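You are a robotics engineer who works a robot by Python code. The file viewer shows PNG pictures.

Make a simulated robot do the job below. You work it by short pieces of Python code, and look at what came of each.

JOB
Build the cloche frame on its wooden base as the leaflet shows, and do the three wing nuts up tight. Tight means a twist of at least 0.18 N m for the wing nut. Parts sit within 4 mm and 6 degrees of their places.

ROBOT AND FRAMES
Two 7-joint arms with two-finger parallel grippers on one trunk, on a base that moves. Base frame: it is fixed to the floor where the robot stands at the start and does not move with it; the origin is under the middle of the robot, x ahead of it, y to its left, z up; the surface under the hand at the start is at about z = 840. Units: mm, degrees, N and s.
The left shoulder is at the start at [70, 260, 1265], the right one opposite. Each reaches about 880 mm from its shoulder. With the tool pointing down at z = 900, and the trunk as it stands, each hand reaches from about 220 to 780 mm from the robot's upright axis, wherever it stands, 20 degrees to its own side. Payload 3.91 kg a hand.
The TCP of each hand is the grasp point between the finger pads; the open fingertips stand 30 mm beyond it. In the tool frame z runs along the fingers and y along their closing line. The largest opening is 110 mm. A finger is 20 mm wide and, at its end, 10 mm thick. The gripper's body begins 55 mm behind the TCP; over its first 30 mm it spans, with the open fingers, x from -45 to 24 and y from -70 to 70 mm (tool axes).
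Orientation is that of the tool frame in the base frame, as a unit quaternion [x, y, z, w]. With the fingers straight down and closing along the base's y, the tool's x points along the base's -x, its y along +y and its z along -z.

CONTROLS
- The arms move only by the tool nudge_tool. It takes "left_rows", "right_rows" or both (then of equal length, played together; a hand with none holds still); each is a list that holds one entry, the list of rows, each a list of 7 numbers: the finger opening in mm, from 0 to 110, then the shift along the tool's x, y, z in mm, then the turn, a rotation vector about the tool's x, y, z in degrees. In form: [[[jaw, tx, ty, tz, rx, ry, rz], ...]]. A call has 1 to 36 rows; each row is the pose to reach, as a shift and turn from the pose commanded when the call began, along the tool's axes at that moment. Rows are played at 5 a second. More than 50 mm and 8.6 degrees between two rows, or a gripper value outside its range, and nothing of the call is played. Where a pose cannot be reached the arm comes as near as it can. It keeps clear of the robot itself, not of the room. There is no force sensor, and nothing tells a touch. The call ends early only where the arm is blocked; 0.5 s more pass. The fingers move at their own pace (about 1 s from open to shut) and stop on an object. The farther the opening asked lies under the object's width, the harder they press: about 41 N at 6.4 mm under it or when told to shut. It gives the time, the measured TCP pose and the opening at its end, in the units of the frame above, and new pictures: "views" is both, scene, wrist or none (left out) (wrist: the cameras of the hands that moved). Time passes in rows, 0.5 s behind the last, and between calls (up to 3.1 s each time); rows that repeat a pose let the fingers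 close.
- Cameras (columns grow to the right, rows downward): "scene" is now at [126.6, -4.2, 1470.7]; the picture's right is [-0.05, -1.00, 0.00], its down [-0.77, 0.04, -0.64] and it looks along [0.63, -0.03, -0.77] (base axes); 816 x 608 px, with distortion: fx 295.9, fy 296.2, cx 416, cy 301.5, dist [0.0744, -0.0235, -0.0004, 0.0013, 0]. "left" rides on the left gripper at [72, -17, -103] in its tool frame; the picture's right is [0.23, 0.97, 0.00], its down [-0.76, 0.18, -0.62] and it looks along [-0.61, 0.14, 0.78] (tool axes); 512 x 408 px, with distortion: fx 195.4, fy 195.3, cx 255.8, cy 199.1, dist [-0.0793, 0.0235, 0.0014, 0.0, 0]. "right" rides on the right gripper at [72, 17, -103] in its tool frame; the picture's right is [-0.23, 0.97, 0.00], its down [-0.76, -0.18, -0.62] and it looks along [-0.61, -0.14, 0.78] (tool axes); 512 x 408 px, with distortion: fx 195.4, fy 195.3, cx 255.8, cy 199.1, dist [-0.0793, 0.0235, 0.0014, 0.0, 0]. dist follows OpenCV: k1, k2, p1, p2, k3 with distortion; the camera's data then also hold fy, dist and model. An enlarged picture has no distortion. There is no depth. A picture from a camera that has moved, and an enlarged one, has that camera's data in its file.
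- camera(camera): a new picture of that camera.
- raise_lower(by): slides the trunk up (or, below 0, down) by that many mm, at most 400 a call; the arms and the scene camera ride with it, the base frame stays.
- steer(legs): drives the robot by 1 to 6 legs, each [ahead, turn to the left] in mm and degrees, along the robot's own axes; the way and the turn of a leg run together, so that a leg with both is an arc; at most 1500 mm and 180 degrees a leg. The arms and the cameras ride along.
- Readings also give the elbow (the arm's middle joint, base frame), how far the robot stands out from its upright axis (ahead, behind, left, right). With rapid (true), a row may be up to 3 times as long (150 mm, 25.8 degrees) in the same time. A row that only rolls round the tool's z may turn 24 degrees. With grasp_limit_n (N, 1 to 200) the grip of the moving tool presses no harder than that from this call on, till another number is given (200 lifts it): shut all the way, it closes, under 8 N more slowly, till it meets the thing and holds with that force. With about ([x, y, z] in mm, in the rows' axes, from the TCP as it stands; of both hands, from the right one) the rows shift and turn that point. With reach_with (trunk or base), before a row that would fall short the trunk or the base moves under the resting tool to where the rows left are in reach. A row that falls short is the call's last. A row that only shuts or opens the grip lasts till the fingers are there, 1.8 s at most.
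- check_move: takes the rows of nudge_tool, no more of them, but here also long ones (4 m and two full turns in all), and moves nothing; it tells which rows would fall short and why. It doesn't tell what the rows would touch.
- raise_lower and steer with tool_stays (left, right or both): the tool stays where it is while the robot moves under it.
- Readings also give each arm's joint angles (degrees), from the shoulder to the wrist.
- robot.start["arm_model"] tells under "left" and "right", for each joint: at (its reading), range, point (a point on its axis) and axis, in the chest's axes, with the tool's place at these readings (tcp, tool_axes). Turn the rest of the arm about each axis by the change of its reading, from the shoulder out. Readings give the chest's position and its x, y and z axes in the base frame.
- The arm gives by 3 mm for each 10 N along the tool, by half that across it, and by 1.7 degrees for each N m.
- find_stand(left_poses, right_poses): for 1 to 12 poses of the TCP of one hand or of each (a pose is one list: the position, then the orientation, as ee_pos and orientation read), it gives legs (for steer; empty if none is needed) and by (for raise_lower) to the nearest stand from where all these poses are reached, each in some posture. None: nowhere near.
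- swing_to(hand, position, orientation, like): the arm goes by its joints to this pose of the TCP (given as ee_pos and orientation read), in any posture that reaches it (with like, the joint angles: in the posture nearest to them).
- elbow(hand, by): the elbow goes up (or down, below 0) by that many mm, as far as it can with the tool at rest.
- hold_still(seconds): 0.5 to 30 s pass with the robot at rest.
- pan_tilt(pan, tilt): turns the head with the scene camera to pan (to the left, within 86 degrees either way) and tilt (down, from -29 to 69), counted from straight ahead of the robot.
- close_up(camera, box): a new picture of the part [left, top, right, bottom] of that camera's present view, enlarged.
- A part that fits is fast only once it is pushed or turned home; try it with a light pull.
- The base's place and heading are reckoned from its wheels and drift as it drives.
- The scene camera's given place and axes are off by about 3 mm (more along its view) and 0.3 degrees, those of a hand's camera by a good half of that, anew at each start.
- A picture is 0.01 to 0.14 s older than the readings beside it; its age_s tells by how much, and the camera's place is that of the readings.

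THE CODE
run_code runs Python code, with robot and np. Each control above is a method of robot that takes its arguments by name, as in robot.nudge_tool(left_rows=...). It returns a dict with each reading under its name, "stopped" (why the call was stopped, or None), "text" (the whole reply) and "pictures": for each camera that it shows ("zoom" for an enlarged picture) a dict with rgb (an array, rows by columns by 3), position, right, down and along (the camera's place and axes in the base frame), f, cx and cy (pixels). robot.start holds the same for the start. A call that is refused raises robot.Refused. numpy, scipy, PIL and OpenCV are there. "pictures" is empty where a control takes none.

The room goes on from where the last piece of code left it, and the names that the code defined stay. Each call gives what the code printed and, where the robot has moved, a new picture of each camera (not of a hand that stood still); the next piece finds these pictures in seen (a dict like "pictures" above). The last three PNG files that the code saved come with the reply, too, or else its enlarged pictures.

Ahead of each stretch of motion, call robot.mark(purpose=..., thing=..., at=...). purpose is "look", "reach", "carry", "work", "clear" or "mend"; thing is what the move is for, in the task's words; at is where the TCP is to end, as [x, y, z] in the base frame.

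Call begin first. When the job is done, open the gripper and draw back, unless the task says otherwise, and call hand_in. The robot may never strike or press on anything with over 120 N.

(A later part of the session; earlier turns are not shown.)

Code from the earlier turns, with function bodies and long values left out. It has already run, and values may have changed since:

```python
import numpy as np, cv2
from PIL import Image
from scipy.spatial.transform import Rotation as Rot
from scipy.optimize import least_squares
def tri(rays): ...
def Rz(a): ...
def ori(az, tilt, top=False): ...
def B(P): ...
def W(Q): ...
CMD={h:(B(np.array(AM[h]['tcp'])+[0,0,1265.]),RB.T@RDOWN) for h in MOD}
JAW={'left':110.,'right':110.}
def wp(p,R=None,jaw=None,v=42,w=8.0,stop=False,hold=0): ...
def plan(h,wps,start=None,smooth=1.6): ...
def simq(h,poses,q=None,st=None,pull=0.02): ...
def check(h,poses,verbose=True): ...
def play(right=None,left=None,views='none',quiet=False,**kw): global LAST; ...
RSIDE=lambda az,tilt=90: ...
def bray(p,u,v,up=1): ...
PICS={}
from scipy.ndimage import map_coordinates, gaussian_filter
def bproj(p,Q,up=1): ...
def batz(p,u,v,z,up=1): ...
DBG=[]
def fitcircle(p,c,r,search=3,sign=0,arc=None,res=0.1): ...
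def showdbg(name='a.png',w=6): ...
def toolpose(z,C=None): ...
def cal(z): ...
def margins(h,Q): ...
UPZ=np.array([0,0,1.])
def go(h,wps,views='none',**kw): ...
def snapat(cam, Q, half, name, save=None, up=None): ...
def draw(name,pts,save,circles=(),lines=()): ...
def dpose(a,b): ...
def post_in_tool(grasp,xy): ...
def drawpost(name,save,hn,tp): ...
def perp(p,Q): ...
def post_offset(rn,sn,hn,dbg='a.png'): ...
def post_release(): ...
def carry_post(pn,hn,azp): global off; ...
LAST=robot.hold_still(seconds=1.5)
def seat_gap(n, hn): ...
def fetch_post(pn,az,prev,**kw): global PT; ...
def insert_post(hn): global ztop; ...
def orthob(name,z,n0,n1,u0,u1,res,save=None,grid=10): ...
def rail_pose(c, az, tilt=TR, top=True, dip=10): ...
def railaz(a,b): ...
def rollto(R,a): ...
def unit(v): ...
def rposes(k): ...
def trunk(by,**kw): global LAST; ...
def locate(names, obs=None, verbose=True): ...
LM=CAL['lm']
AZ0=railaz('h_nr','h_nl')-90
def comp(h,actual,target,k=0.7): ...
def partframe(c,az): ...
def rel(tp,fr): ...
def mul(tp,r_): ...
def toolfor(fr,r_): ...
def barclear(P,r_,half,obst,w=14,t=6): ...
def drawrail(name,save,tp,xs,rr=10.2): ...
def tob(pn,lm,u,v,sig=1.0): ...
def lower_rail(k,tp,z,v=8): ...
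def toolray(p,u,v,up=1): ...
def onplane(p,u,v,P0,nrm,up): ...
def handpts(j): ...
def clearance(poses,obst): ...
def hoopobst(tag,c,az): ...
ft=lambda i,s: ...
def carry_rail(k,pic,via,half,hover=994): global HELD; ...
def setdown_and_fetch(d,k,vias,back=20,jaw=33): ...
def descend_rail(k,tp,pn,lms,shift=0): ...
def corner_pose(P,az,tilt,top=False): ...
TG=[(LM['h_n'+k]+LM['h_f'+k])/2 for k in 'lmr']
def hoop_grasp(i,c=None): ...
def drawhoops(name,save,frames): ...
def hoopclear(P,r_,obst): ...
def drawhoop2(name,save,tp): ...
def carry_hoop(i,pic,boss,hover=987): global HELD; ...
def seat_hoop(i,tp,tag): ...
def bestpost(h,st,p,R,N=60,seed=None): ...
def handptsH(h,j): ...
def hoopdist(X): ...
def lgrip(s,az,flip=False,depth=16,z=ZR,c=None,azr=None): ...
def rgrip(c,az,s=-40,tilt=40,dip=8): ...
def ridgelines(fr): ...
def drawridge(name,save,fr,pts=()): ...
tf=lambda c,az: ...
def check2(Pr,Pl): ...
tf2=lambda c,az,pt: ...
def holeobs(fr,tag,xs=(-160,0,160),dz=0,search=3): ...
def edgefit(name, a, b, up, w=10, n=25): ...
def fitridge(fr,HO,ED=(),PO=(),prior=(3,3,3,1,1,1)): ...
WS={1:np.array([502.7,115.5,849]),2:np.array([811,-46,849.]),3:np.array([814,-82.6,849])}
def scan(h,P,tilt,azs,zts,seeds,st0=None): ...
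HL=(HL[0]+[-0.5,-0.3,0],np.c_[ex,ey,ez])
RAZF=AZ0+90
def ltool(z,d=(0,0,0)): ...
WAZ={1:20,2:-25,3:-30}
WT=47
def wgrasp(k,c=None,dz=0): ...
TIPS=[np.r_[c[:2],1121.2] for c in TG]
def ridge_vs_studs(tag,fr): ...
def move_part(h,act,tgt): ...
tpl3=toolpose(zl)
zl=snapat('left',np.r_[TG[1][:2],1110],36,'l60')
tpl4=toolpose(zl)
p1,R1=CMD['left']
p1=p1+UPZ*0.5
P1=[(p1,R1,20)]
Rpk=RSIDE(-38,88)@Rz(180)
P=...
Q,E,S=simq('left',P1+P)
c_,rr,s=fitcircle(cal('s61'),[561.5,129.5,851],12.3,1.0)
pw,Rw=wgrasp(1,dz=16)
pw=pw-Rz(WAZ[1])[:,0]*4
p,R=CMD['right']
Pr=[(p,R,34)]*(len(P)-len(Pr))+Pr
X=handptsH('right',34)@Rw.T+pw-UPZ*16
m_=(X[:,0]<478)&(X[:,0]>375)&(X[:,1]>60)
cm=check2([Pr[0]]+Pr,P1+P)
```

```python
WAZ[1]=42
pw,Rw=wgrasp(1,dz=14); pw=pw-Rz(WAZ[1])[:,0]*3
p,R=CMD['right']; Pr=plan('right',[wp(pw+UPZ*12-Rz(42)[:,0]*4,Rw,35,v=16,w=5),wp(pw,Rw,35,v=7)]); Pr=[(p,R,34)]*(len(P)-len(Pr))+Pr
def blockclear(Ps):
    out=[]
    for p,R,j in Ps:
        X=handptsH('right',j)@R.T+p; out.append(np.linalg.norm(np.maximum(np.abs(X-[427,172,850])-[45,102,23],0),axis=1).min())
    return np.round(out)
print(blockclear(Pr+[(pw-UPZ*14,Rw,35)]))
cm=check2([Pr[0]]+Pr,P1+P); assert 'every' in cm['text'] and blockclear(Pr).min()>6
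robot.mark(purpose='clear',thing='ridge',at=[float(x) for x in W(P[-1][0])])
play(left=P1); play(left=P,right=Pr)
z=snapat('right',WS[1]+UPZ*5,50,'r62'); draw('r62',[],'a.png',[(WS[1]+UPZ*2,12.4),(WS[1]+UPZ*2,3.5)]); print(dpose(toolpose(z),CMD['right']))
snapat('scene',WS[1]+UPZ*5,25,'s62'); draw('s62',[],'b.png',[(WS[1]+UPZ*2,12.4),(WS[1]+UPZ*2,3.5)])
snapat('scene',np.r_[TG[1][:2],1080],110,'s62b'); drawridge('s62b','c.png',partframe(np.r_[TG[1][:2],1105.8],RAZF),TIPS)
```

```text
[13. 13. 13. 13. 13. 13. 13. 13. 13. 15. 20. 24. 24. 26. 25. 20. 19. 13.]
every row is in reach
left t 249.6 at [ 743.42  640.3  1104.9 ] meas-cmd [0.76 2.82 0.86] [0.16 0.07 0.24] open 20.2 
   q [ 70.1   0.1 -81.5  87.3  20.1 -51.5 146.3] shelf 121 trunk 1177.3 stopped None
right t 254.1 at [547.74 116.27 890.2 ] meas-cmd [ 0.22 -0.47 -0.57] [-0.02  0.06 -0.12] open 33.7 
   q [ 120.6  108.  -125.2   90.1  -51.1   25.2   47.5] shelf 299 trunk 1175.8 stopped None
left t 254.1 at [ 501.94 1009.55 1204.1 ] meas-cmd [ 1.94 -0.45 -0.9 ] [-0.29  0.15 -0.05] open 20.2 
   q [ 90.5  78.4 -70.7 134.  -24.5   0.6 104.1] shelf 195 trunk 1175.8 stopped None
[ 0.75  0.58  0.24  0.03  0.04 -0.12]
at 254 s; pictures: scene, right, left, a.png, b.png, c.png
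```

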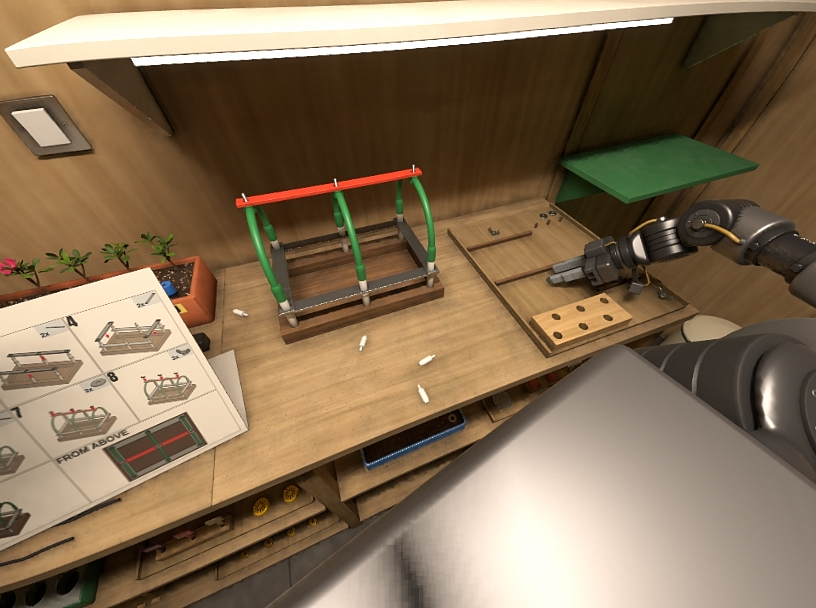

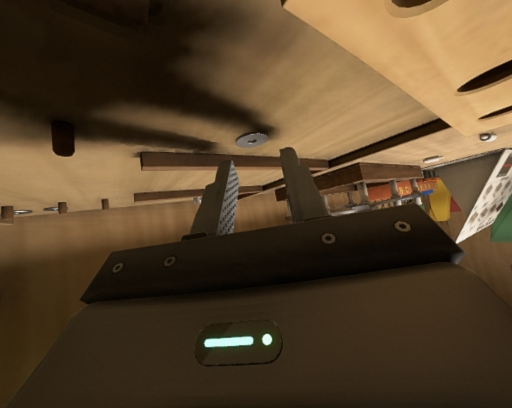

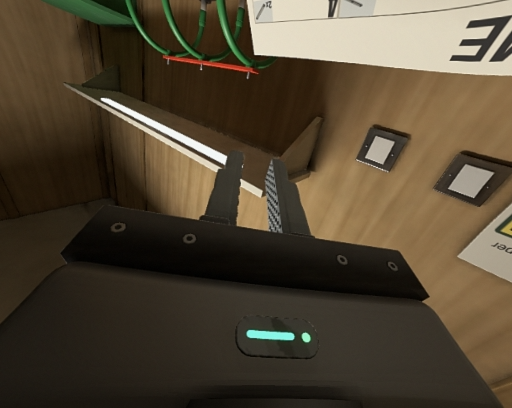

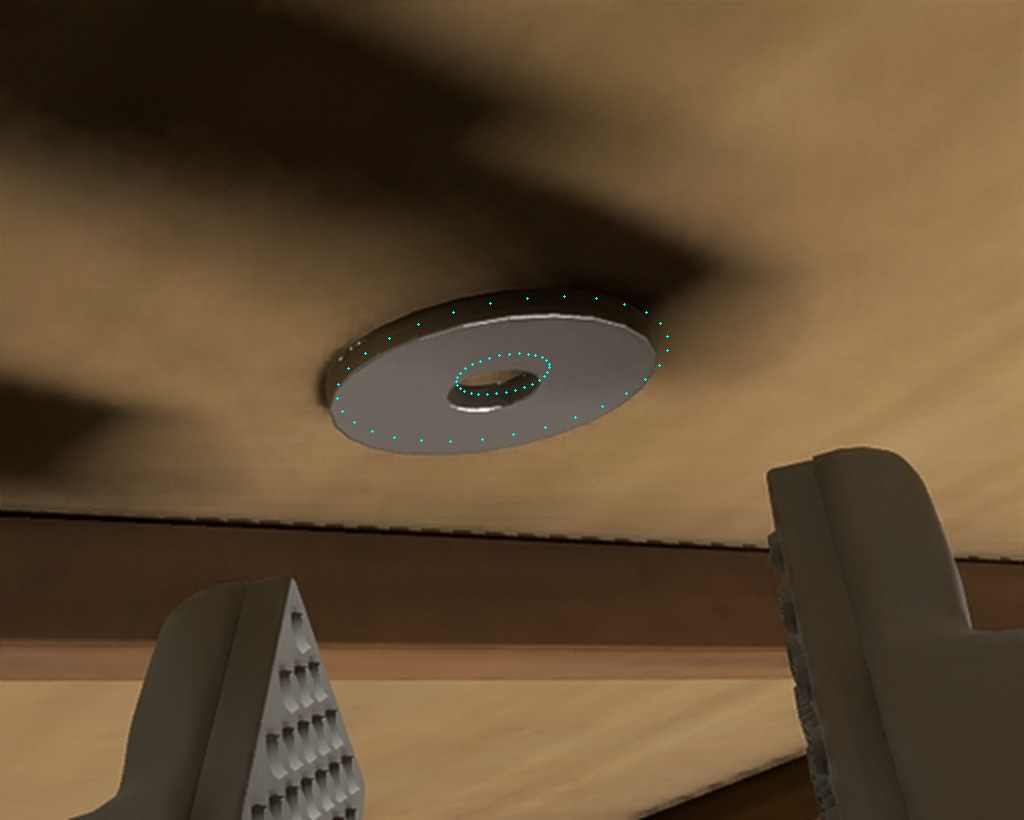

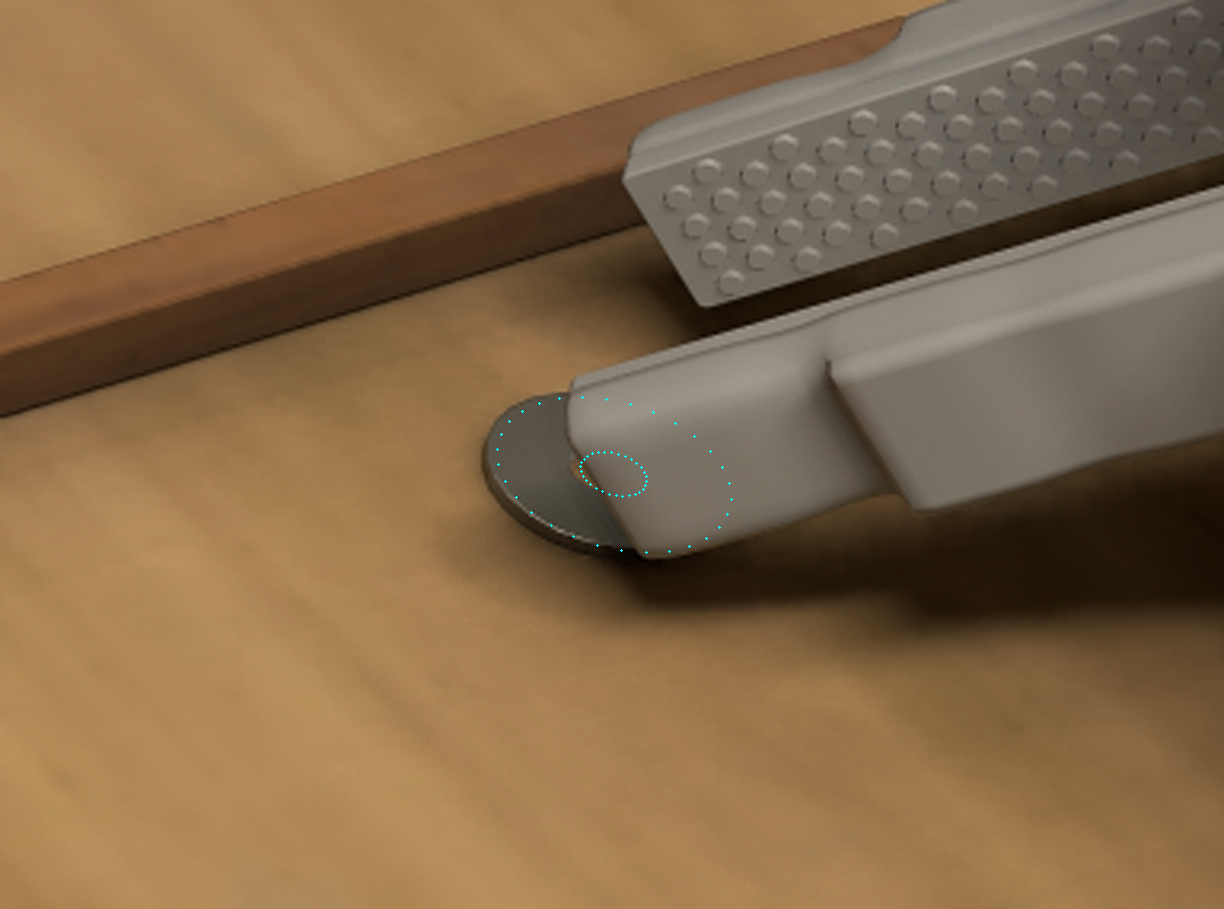

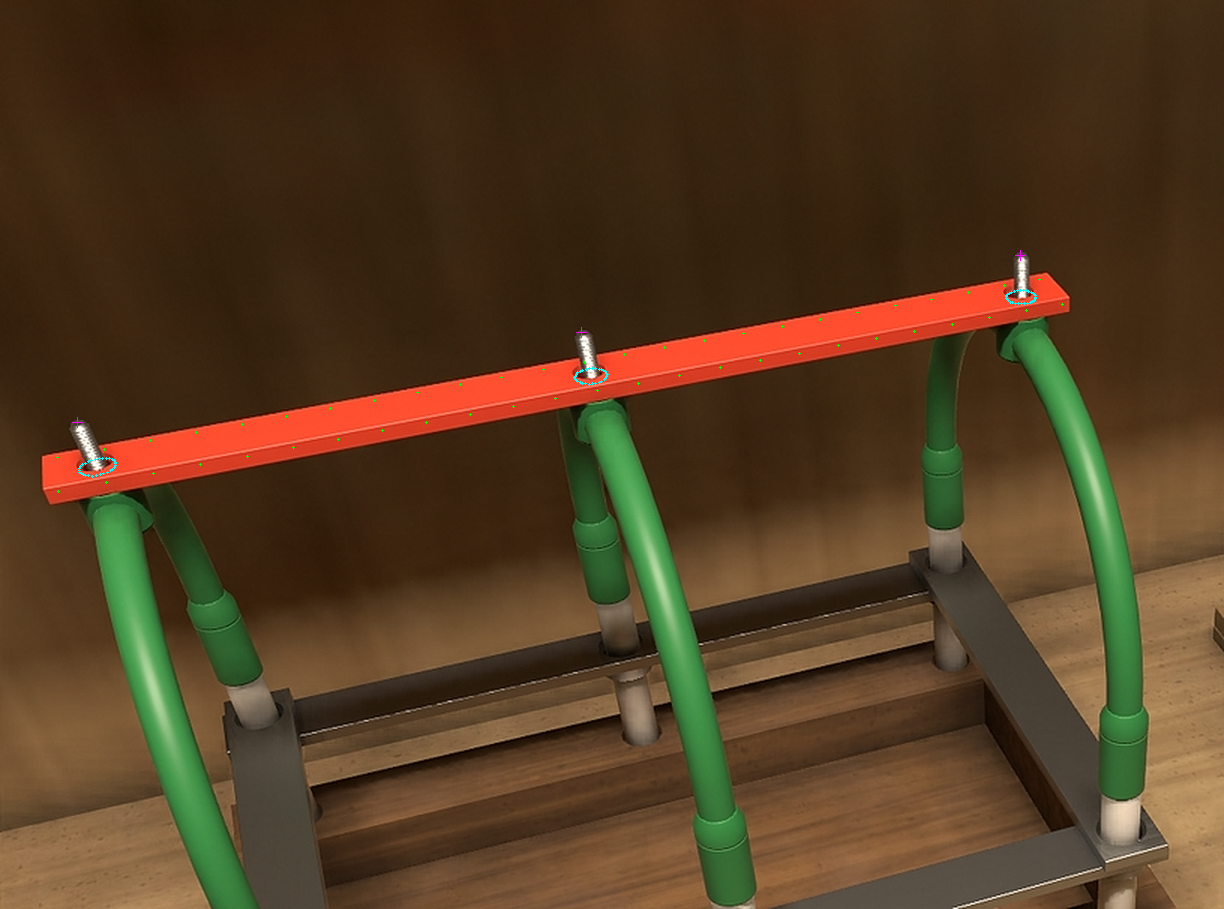

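```python
z=cal('r62'); tp=toolpose(PICS['r62'])
Pw,e=tri([bray(z,494,387,2),bray(cal('s61'),*bproj(cal('s61'),c_)[0])]); print(Pw,e)
print('corners',bproj(z,[tp[0]+tp[1]@[10,s*16.85,30] for s in(-1,1)],2))
def fitwasher(name,c0,up=2,nrm=None):
    # centre of the washer's top face in a hand picture, by its rim and hole at known size
    return fitcircle(cal(name),c0,12.0,1.5,res=0.1)
for zz in(850.5,851,851.5,852):
    q=batz(z,494,387,zz,2); c2,rr,s=fitcircle(z,q,12,0.8,arc=(-60,150)); print(zz,q,c2,rr)
showdbg('a.png',4)
```

```text
[562.34 129.19 850.98] [0.41 0.41]
corners [[302.36 573.62]
 [754.88 474.94]]
850.5 [564.18 130.19 850.5 ] [564.78 130.44 850.5 ] 12.57441096492199
851 [563.16 129.47 851.  ] [563.75 129.7  851.  ] 12.472810841818138
851.5 [562.14 128.74 851.5 ] [562.71 128.96 851.5 ] 12.377088582711675
852 [561.12 128.01 852.  ] [561.69 128.23 852.  ] 12.26424979428418
at 254 s; pictures: a.png
```

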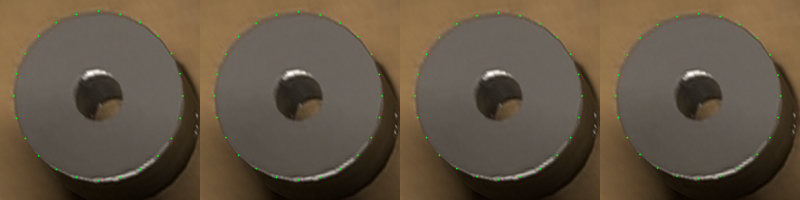

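```python
WS[1]=np.array([563.1,129.5,849.])
pg,Rg=wgrasp(1,dz=-0.8); p,R=comp('right',tp,(pg,Rg),0.7)
robot.mark(purpose='reach',thing='washer',at=[float(x) for x in W(p)])
go('right',[wp(p+UPZ*7,R,v=6),wp(p,R,v=4)])
z=snapat('right',WS[1]+UPZ*2,40,'r63'); tp=toolpose(z); print(dpose(tp,(pg,Rg)),tp[0]+tp[1]@[10,0,30])
draw('r63',[],'a.png',[(WS[1]+UPZ*2,12.5),(WS[1]+UPZ*2,3.5)])
snapat('scene',WS[1]+UPZ*5,25,'s63'); draw('s63',[],'b.png',[(WS[1]+UPZ*2,12.5),(WS[1]+UPZ*2,3.5)])
```

```text
right t 255.5 at [552.17 118.66 876.1 ] meas-cmd [ 0.84 -0.32  0.29] [ 0.11 -0.01 -0.3 ] open 33.7 
   q [ 121.2  107.1 -129.4   89.3  -47.3   25.5   47.8] shelf 305 trunk 1175.8 stopped None
[ 0.12 -0.15  0.86  0.06 -0.02 -0.14] [563.26 129.35 849.08]
at 256 s; pictures: scene, right, a.png, b.png
```

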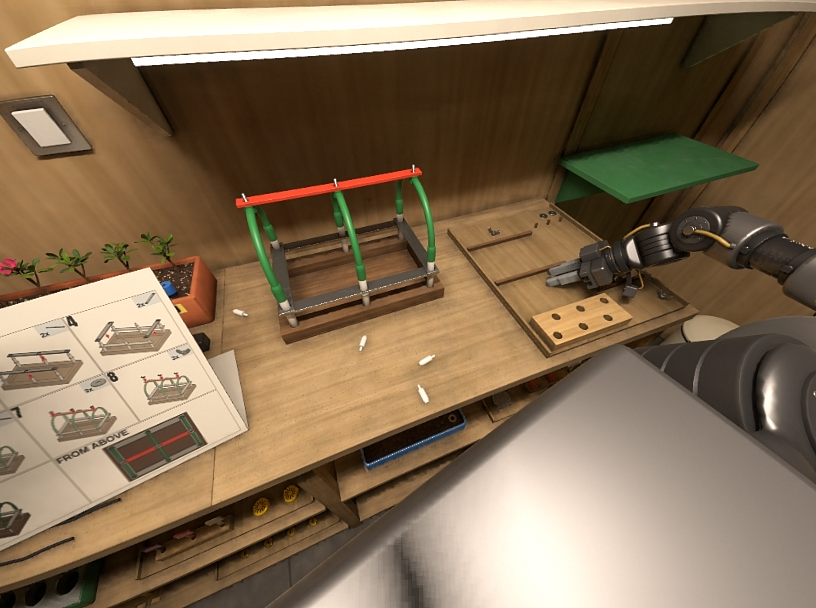

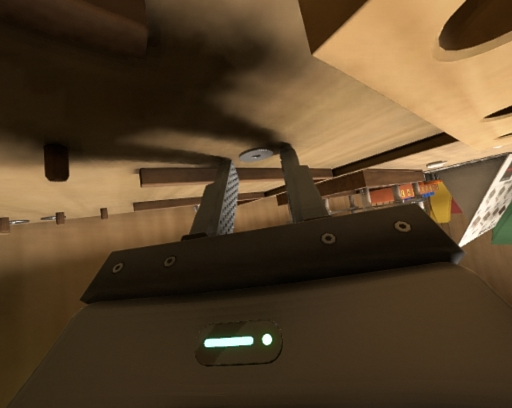

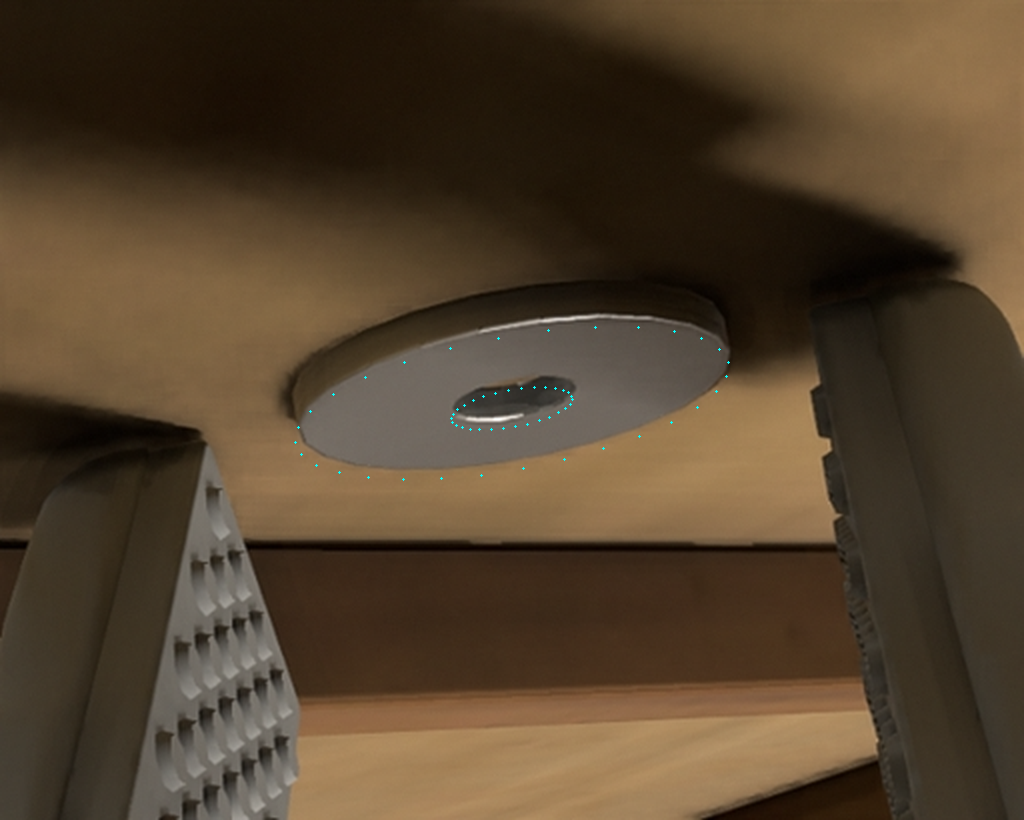

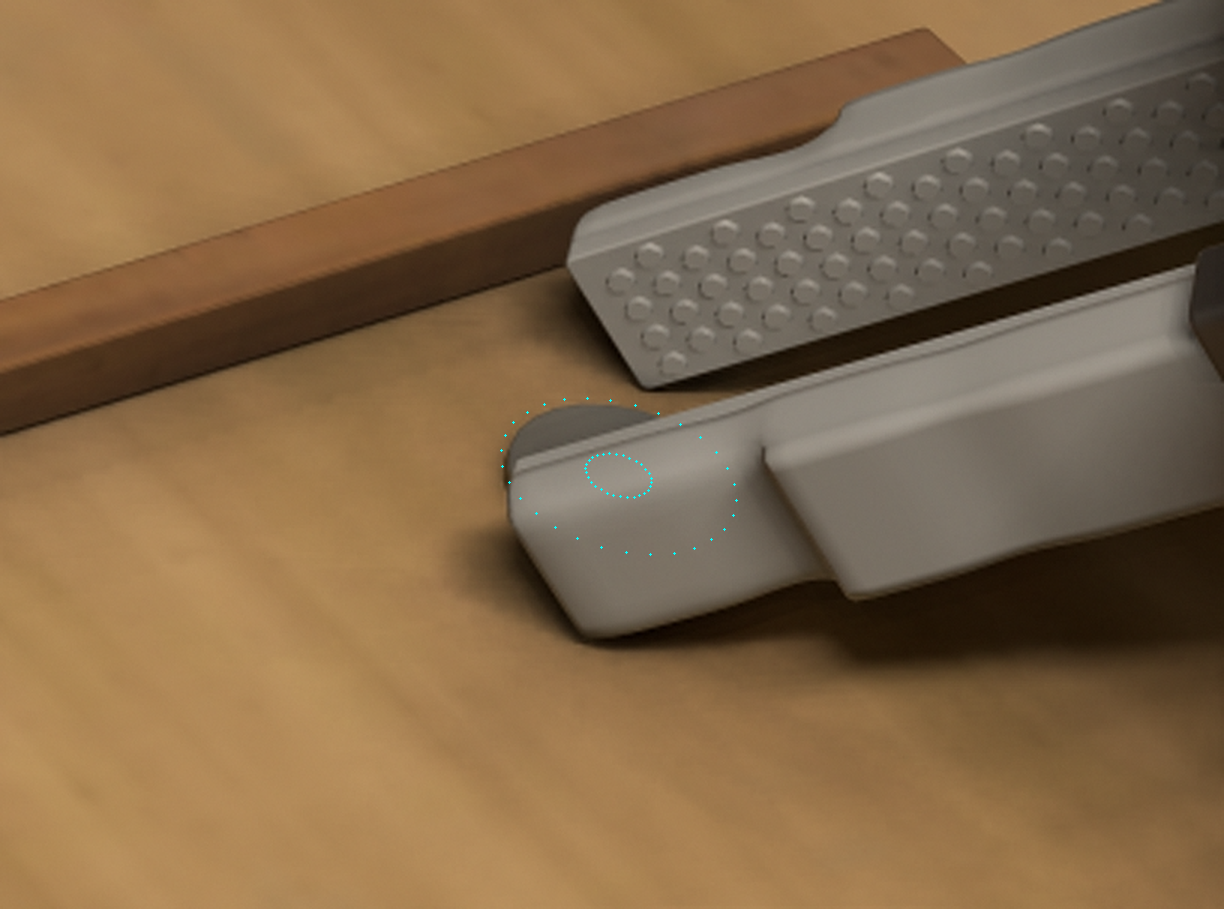

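```python
p,R=CMD['right']; p=p-UPZ*1.0
play(right=[(p,R,30),(p,R,0)],grasp_limit_n=12)
z=snapat('right',WS[1]+UPZ*2,40,'r64'); tp=toolpose(z); print(tp[0]+tp[1]@[10,0,30]); draw('r64',[],'a.png',[(WS[1]+UPZ*2,12.5),(WS[1]+UPZ*2,3.5)])
assert 22<LAST['right_opening']<26.5
robot.mark(purpose='carry',thing='washer',at=[float(x) for x in W(corner_pose(np.r_[TG[0][:2],1107.5],28,WT)[0])])
go('right',[wp(p+UPZ*25,R,v=10)])
z=snapat('right',WS[1]+UPZ*26,40,'r65'); tp=toolpose(z); cc=tp[0]+tp[1]@[10,0,30]; draw('r65',[],'b.png',[(cc+UPZ*2,12.5),(cc+UPZ*2,3.5)])
```

```text
right t 257.4 at [551.82 118.73 876.  ] meas-cmd [ 0.49 -0.24  1.19] [ 0.12 -0.31 -0.24] open 22.6 
   q [ 121.1  107.2 -129.5   89.2  -47.    25.7   47.6] shelf 307 trunk 1175.0 stopped None
[563.08 128.38 847.92]
right t 258.4 at [552.28 118.38 900.4 ] meas-cmd [ 0.95 -0.6   0.59] [ 0.03 -0.06 -0.09] open 22.6 
   q [ 119.4  107.6 -123.1   90.7  -51.5   25.2   48.4] shelf 293 trunk 1175.2 stopped None
at 258 s; pictures: scene, right, a.png, b.png
```

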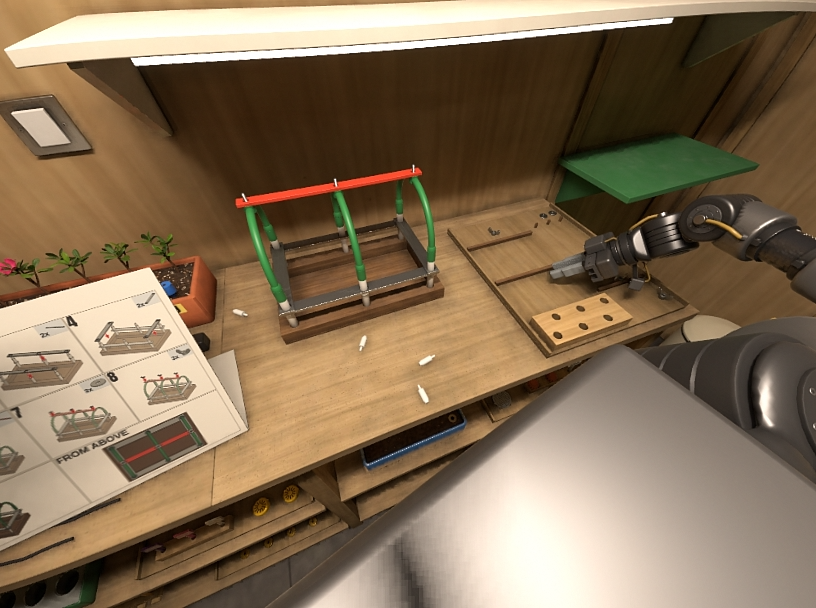

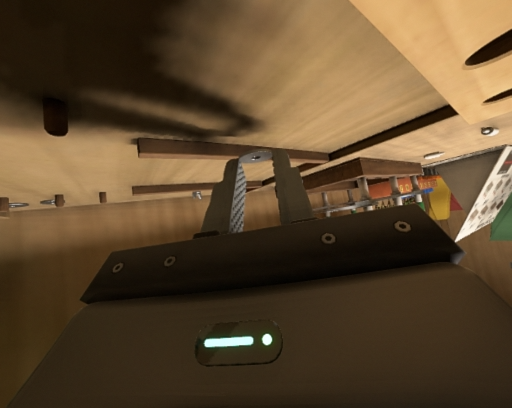

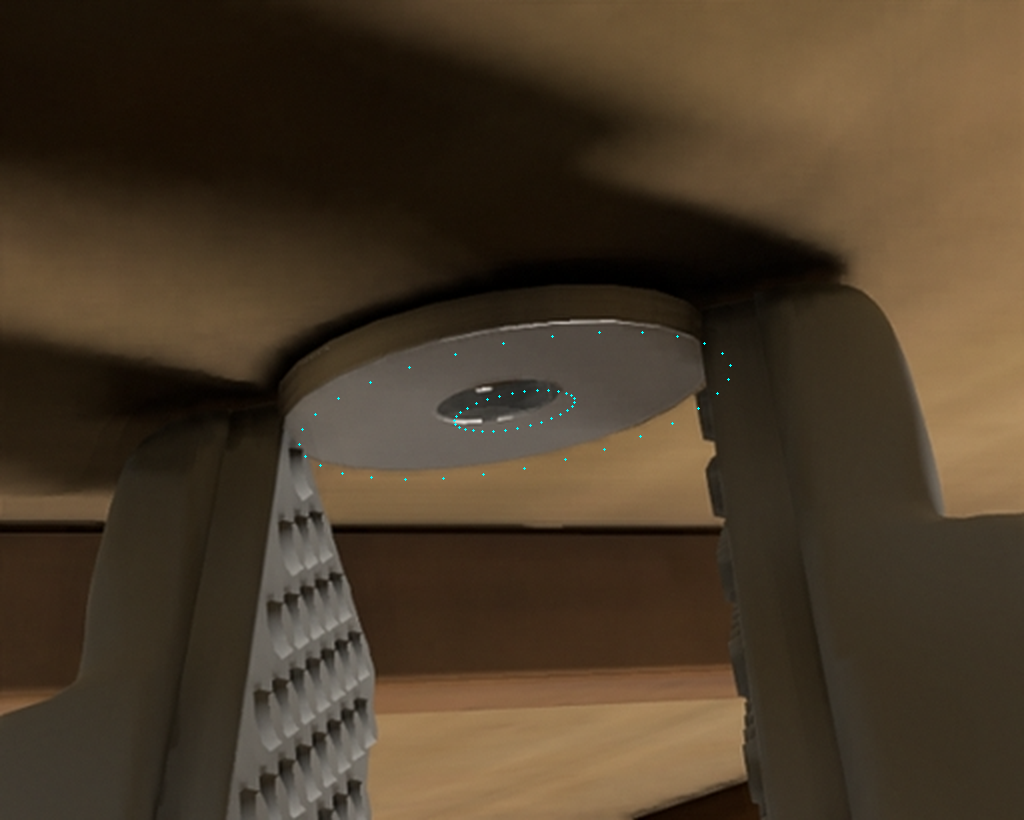

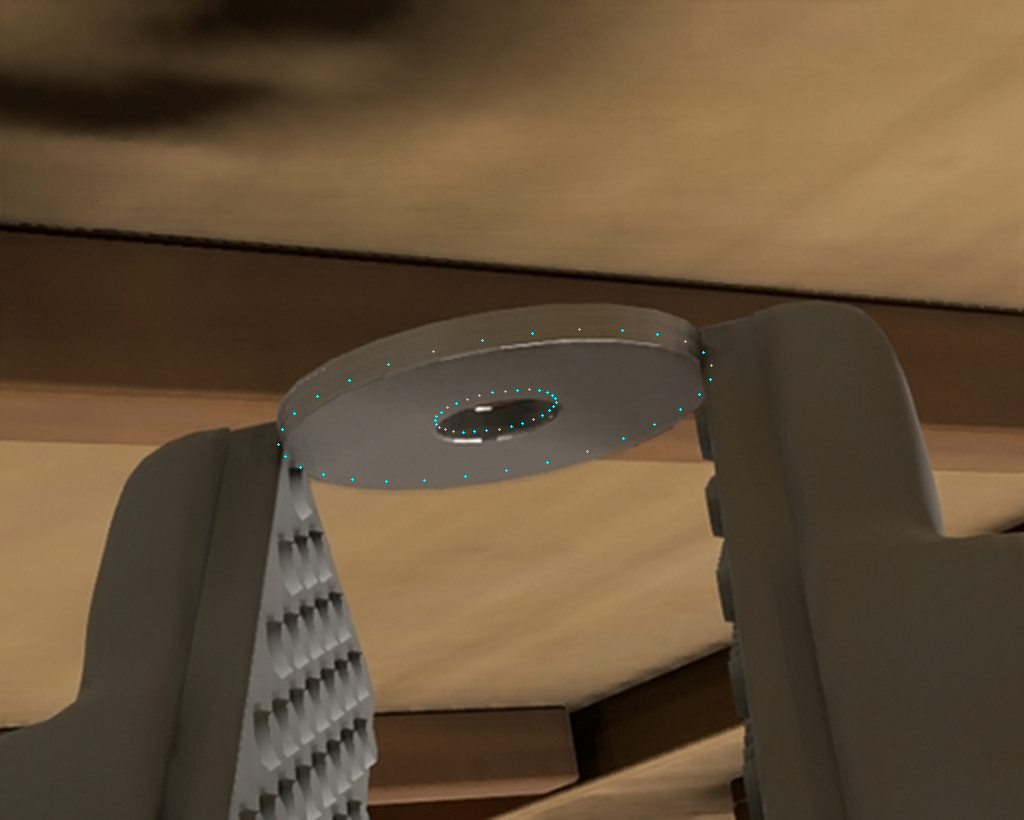

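```python
def ringfit(name,c0,rings,sig=1.2,fixn=True,w=7):
    # fit a level ring model (radius, dz, arc relative to the direction away from the camera) to picture edges
    p=cal(name); I=gaussian_filter(np.log(p['rgb'].astype(float)+30),(sig,sig,0)); cam=B(p['position']); a0=np.arctan2(*(c0-cam)[1::-1])
    def pts(x):
        A=Rot.from_rotvec(np.radians([x[3],x[4],0])).as_matrix(); out=[];nrm=[]
        for r,dz,arc in rings:
            a=a0+np.radians(np.arange(arc[0],arc[1],5)); f=lambda a:bproj(p,c0+x[:3]+np.c_[r*np.cos(a),r*np.sin(a),0*a+dz]@A.T)
            uv=f(a); t=f(a+1e-3)-uv; t/=np.linalg.norm(t,axis=1)[:,None]; out.append(uv); nrm.append(np.c_[t[:,1],-t[:,0]])
        return np.vstack(out),np.vstack(nrm)
    x=np.zeros(5)
    for ww in(w,w/2,2.5):
        uv,nn=pts(x); s=np.arange(-ww,ww+.01,0.2); X=uv[:,None]+s[None,:,None]*nn[:,None]
        V=np.stack([map_coordinates(I[...,k],[X[...,1],X[...,0]],order=3) for k in range(3)],-1); g=np.linalg.norm(np.gradient(V,axis=1),axis=2); E_=uv+s[g.argmax(1)][:,None]*nn
        f=lambda x:np.r_[((pts(x)[0]-E_)*nn).sum(1)/0.4,x[:3]/3,x[3:]/(0.3 if fixn else 5)]
        x=least_squares(f,x,loss='cauchy').x
    return c0+x[:3],x[3:],np.median(np.abs(f(x)[:-5]))*.4
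WR=[(12.5,0,(-75,75)),(12.5,-2,(115,245)),(12.5,0,(120,240))]
cw,tl,e=ringfit('r65',cc+UPZ*2.5,WR,fixn=False); print(cw-cc,tl,e, Rz(42).T@(cw-cc))
draw('r65',[],'a.png',[(cw,12.5),(cw,3.5),(cw-UPZ*2,12.5)])
snapat('scene',cw,20,'s65'); draw('s65',[tp[0]+tp[1]@[10,s*12,30] for s in(-1,1)]+[tp[0]+tp[1]@[-10,s*12,30] for s in(-1,1)],'b.png',[(cw,12.5),(cw,3.5)])
```

```text
[0.33 0.27 2.45] [ 0.44 -0.03] 0.22162921890720746 [ 0.42 -0.02  2.45]
at 258 s; pictures: a.png, b.png
```

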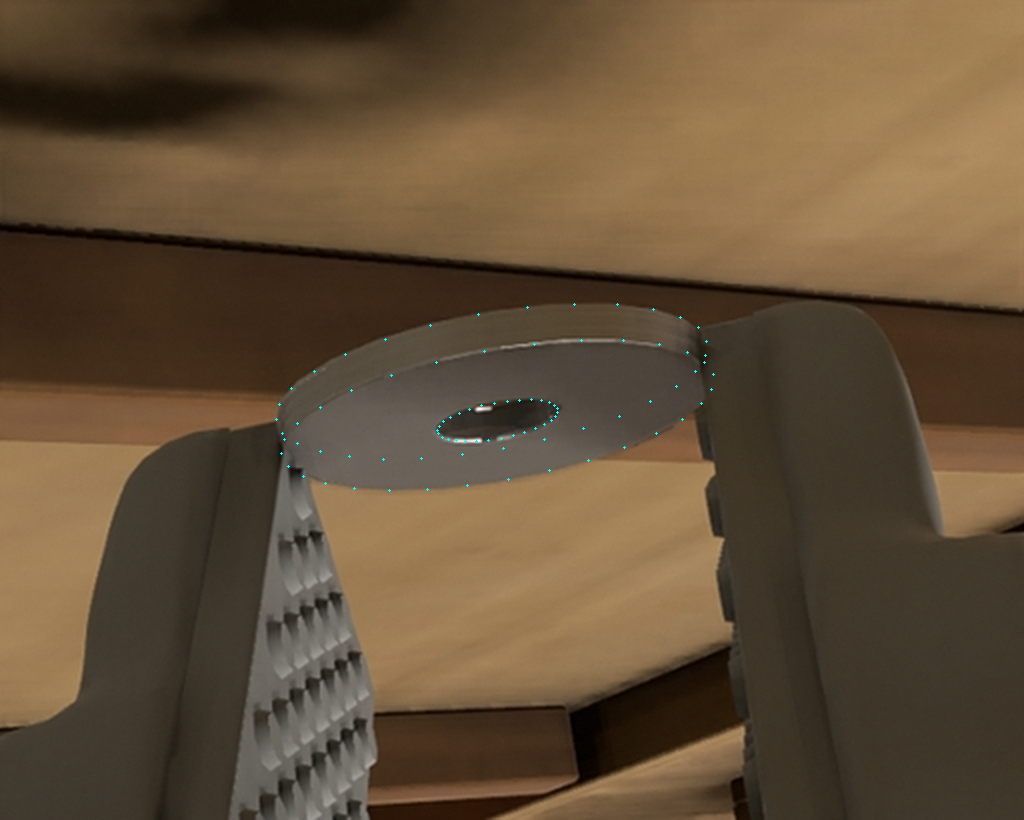

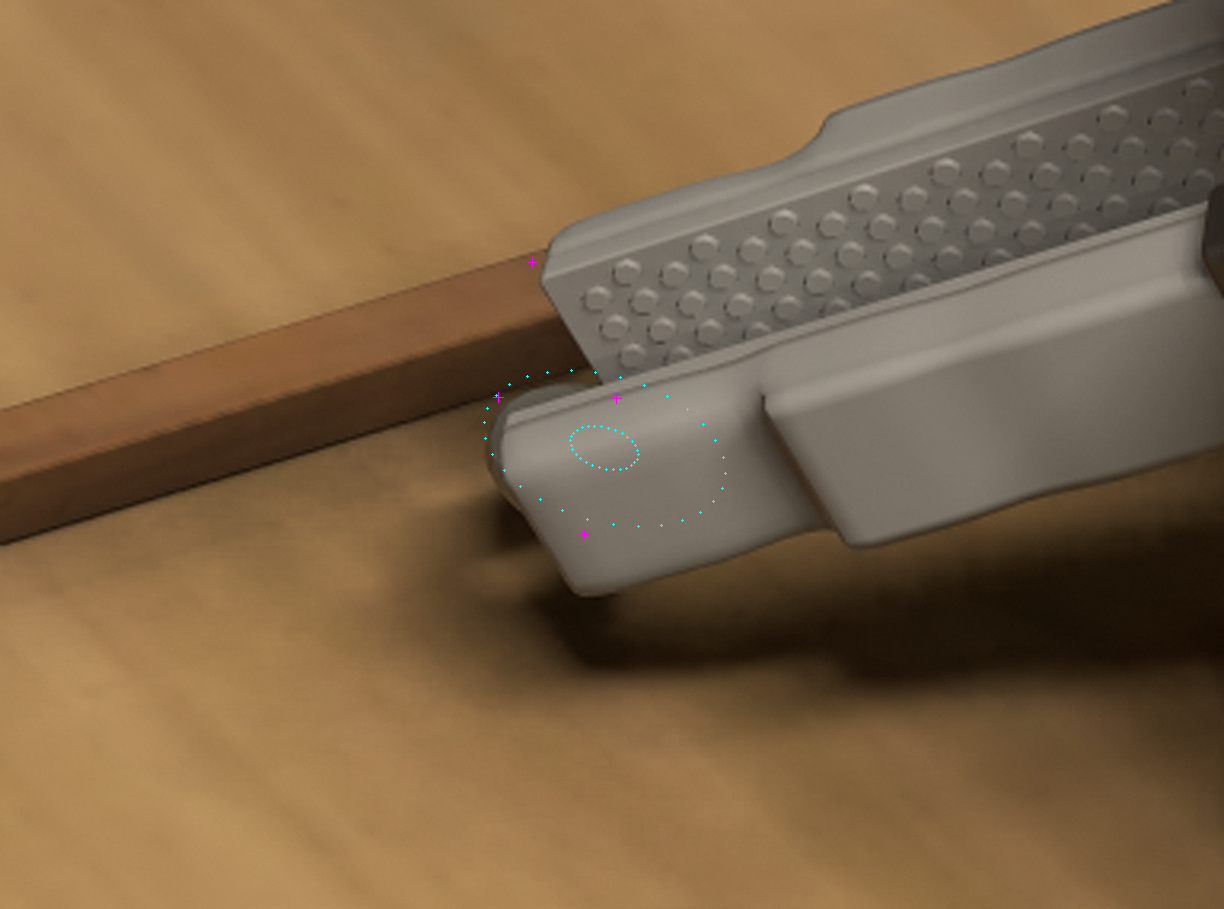

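```python
def studfit(name,c0,zs=(1111,1118.5),dbg=None,w=2.0,top=True):
    # sideways offset of a stud's outline and height of its tip, in mm at the stud, against the guess c0 (tip)
    p=cal(name); cam=B(p['position']); v=unit(c0-cam); s=unit(np.cross(UPZ,v)); upv=np.cross(v,s)
    I=gaussian_filter(p['rgb'].astype(float),(0.8,0.8,0)); res=0.05
    ss=np.arange(-7,7.01,res); hh=np.arange(5,-17,-res)
    X=c0+ss[None,::-1,None]*s+hh[:,None,None]*UPZ; uv=bproj(p,X.reshape(-1,3)).reshape(len(hh),len(ss),2).astype(np.float32)
    im=cv2.remap(p['rgb'],uv[...,0],uv[...,1],cv2.INTER_CUBIC); d=im.copy()
    for x in(-3,3): d[::6,int(round((7-x)/res))]=(0,255,0)
    d[int(5/res),::6]=(0,255,0); d[::6,int(7/res)]=(255,0,255)
    return d
TIPS=[np.r_[c[:2],1121.0] for c in TG]
ims=[]
for i in range(3):
    snapat('scene',TIPS[i]-UPZ*6,15,'s65_%d'%i,up=1); ims.append(studfit('s65_%d'%i,TIPS[i]))
Image.fromarray(np.hstack(ims)).resize((1264,660),Image.LANCZOS).save('a.png')
tp=toolpose(PICS['r65']); HW=tp[1].T@(cw-UPZ*2-tp[0]); print(HW)   # middle of the washer's underside in the tool
def wpose(Q,az,tilt=WT): R=ori(az,tilt); return np.array(Q,float)-R@HW,R
p,R=CMD['right']; p2,R2=wpose(TIPS[0]+UPZ*5,26)
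P=plan('right',[wp(p+[5,15,90],ori(40,50)),wp([625,300,1130],ori(32,52)),wp(p2+[-45,-70,12],ori(27,48)),wp(p2+[-8,-6,3],R2,v=30),wp(p2,R2,v=10)],smooth=2.2)
def frameclear(P,h='right'):
    out=[]
    for p,R,j in P:
        X=handptsH(h,max(j,23))@R.T+p; L_=(X-np.r_[TG[1][:2],1103.8])@Rz(AZ0); d=np.linalg.norm(np.maximum(np.abs(L_)-[11,175,3],0),axis=1)
        out.append(int(min(hoopdist(X).min(),d.min())))
    return out
Q,E,S=simq('right',P); print(len(P),E.max().round(1),margins('right',Q).round(),S.round(),frameclear(P),Q[-1].round()); cm=check('right',P)
print(frameclear([(*wpose(np.r_[TG[0][:2],1107.3],a),25) for a in(0,10,18,26,34)]))
```

```text
[ 9.38 -0.02 30.  ]
23 0.0 [45. 38. 26. 17. 17. 90. 18.] [288. 273. 249. 220. 194. 169. 144. 120. 102.  89.  81.  73.  65.  57.  49.  42.  34.  27.  24.  26.  26.  23.  22.] [281, 276, 265, 246, 217, 186, 158, 131, 104, 77, 53, 38, 39, 51, 47, 38, 41, 36, 30, 24, 13, 9, 9] [116.  15. -98.  89. -64. -15. 148.]
right 23 rows | every row is in reach | sim err 0.0 shelf min 22 at 22 q [116.  15. -98.  89. -64. -15. 148.]
[0, 0, 0, 0, 0]
at 258 s; pictures: scene, a.png
```

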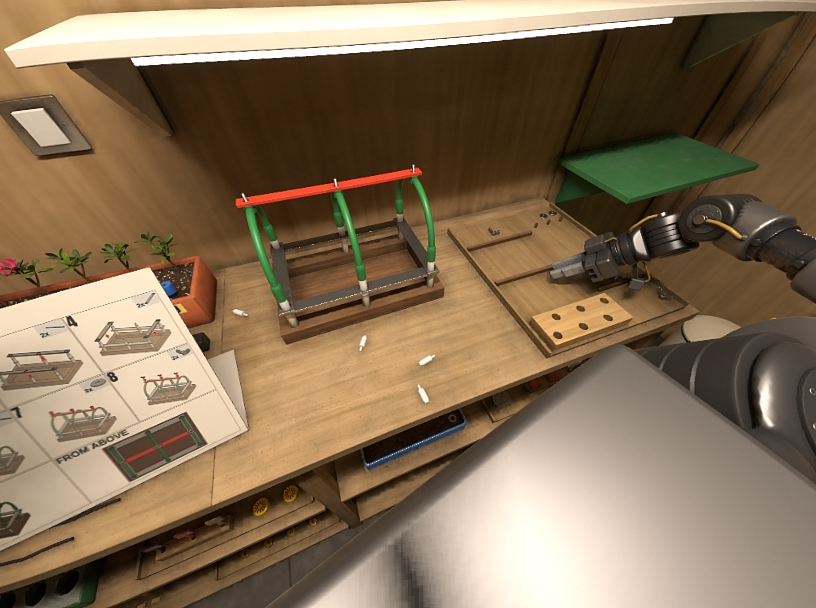

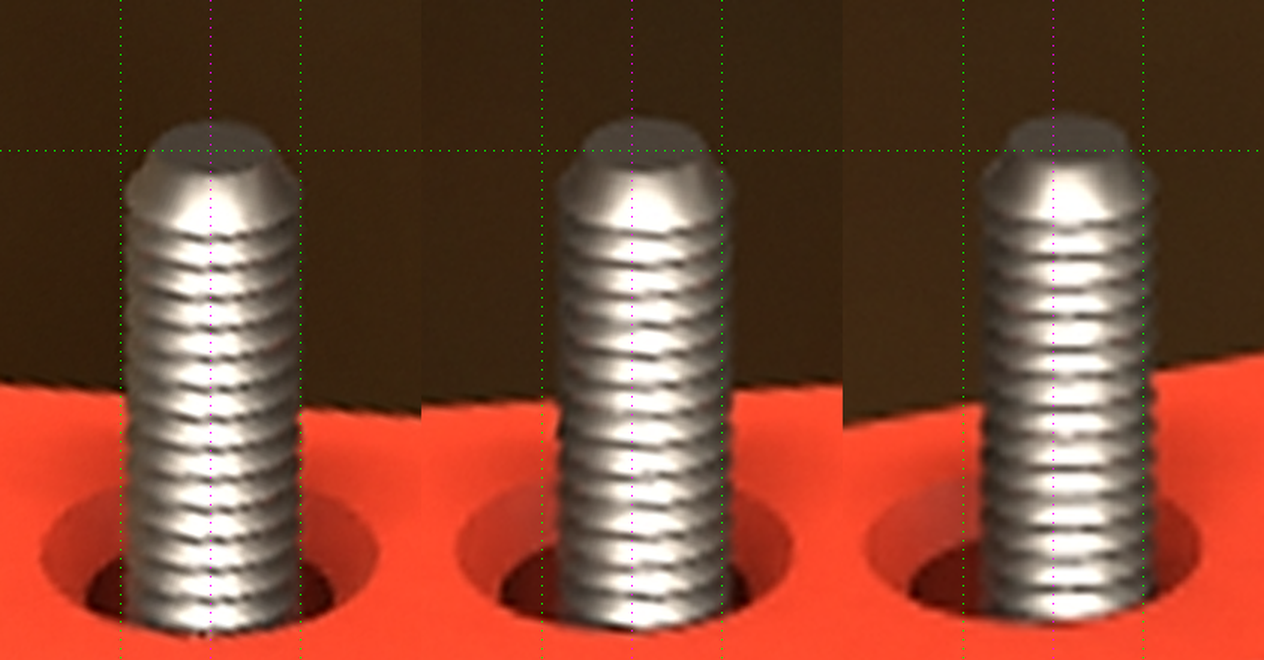

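```python
TIPS[1]+=[0,-0.4,0]; TIPS[2]+=[0,-0.5,0]
for i in range(3): LM['st%d'%i]=TIPS[i]
play(right=P)
def viewstud(tag,i,half=34):
    z=snapat('right',TIPS[i]-UPZ*2,half,'r'+tag); tp=toolpose(z); c=tp[0]+tp[1]@HW
    print('washer-tip',(c-TIPS[i]).round(2),'dev',dpose(tp,CMD['right']).round(2))
    fr=partframe(np.r_[TG[1][:2],1106.8],RAZF); Ls,C=ridgelines(fr)
    draw('r'+tag,[TIPS[i]],'a.png',[(c+UPZ*2,12.5),(c+UPZ*2,3.5),(TIPS[i],2.0),(np.r_[TIPS[i][:2],1106.8],5.5)],Ls)
    return tp
tp=viewstud('66',0)
z=snapat('right',TIPS[1]-UPZ*6,25,'r66b'); draw('r66b',[TIPS[1]],'b.png',[(TIPS[1],2.0),(np.r_[TIPS[1][:2],1106.8],5.5)])
snapat('scene',TIPS[0],25,'s66'); c=tp[0]+tp[1]@HW; draw('s66',[TIPS[0]],'c.png',[(c+UPZ*2,12.5),(c+UPZ*2,3.5),(np.r_[TIPS[0][:2],1106.8],5.5)])
```

```text
right t 263.4 at [ 746.44  744.7  1152.1 ] meas-cmd [ 1.65 -0.12 -1.22] [ 0.02 -0.07  0.02] open 22.6 
   q [ 119.2   14.8 -104.2   90.   -59.9  -12.8  150.6] shelf 22 trunk 1176.3 stopped None
washer-tip [ 1.59 -0.25  4.59] dev [ 1.55 -0.23 -0.42 -0.03 -0.09  0.01]
at 263 s; pictures: scene, right, a.png, b.png, c.png
```

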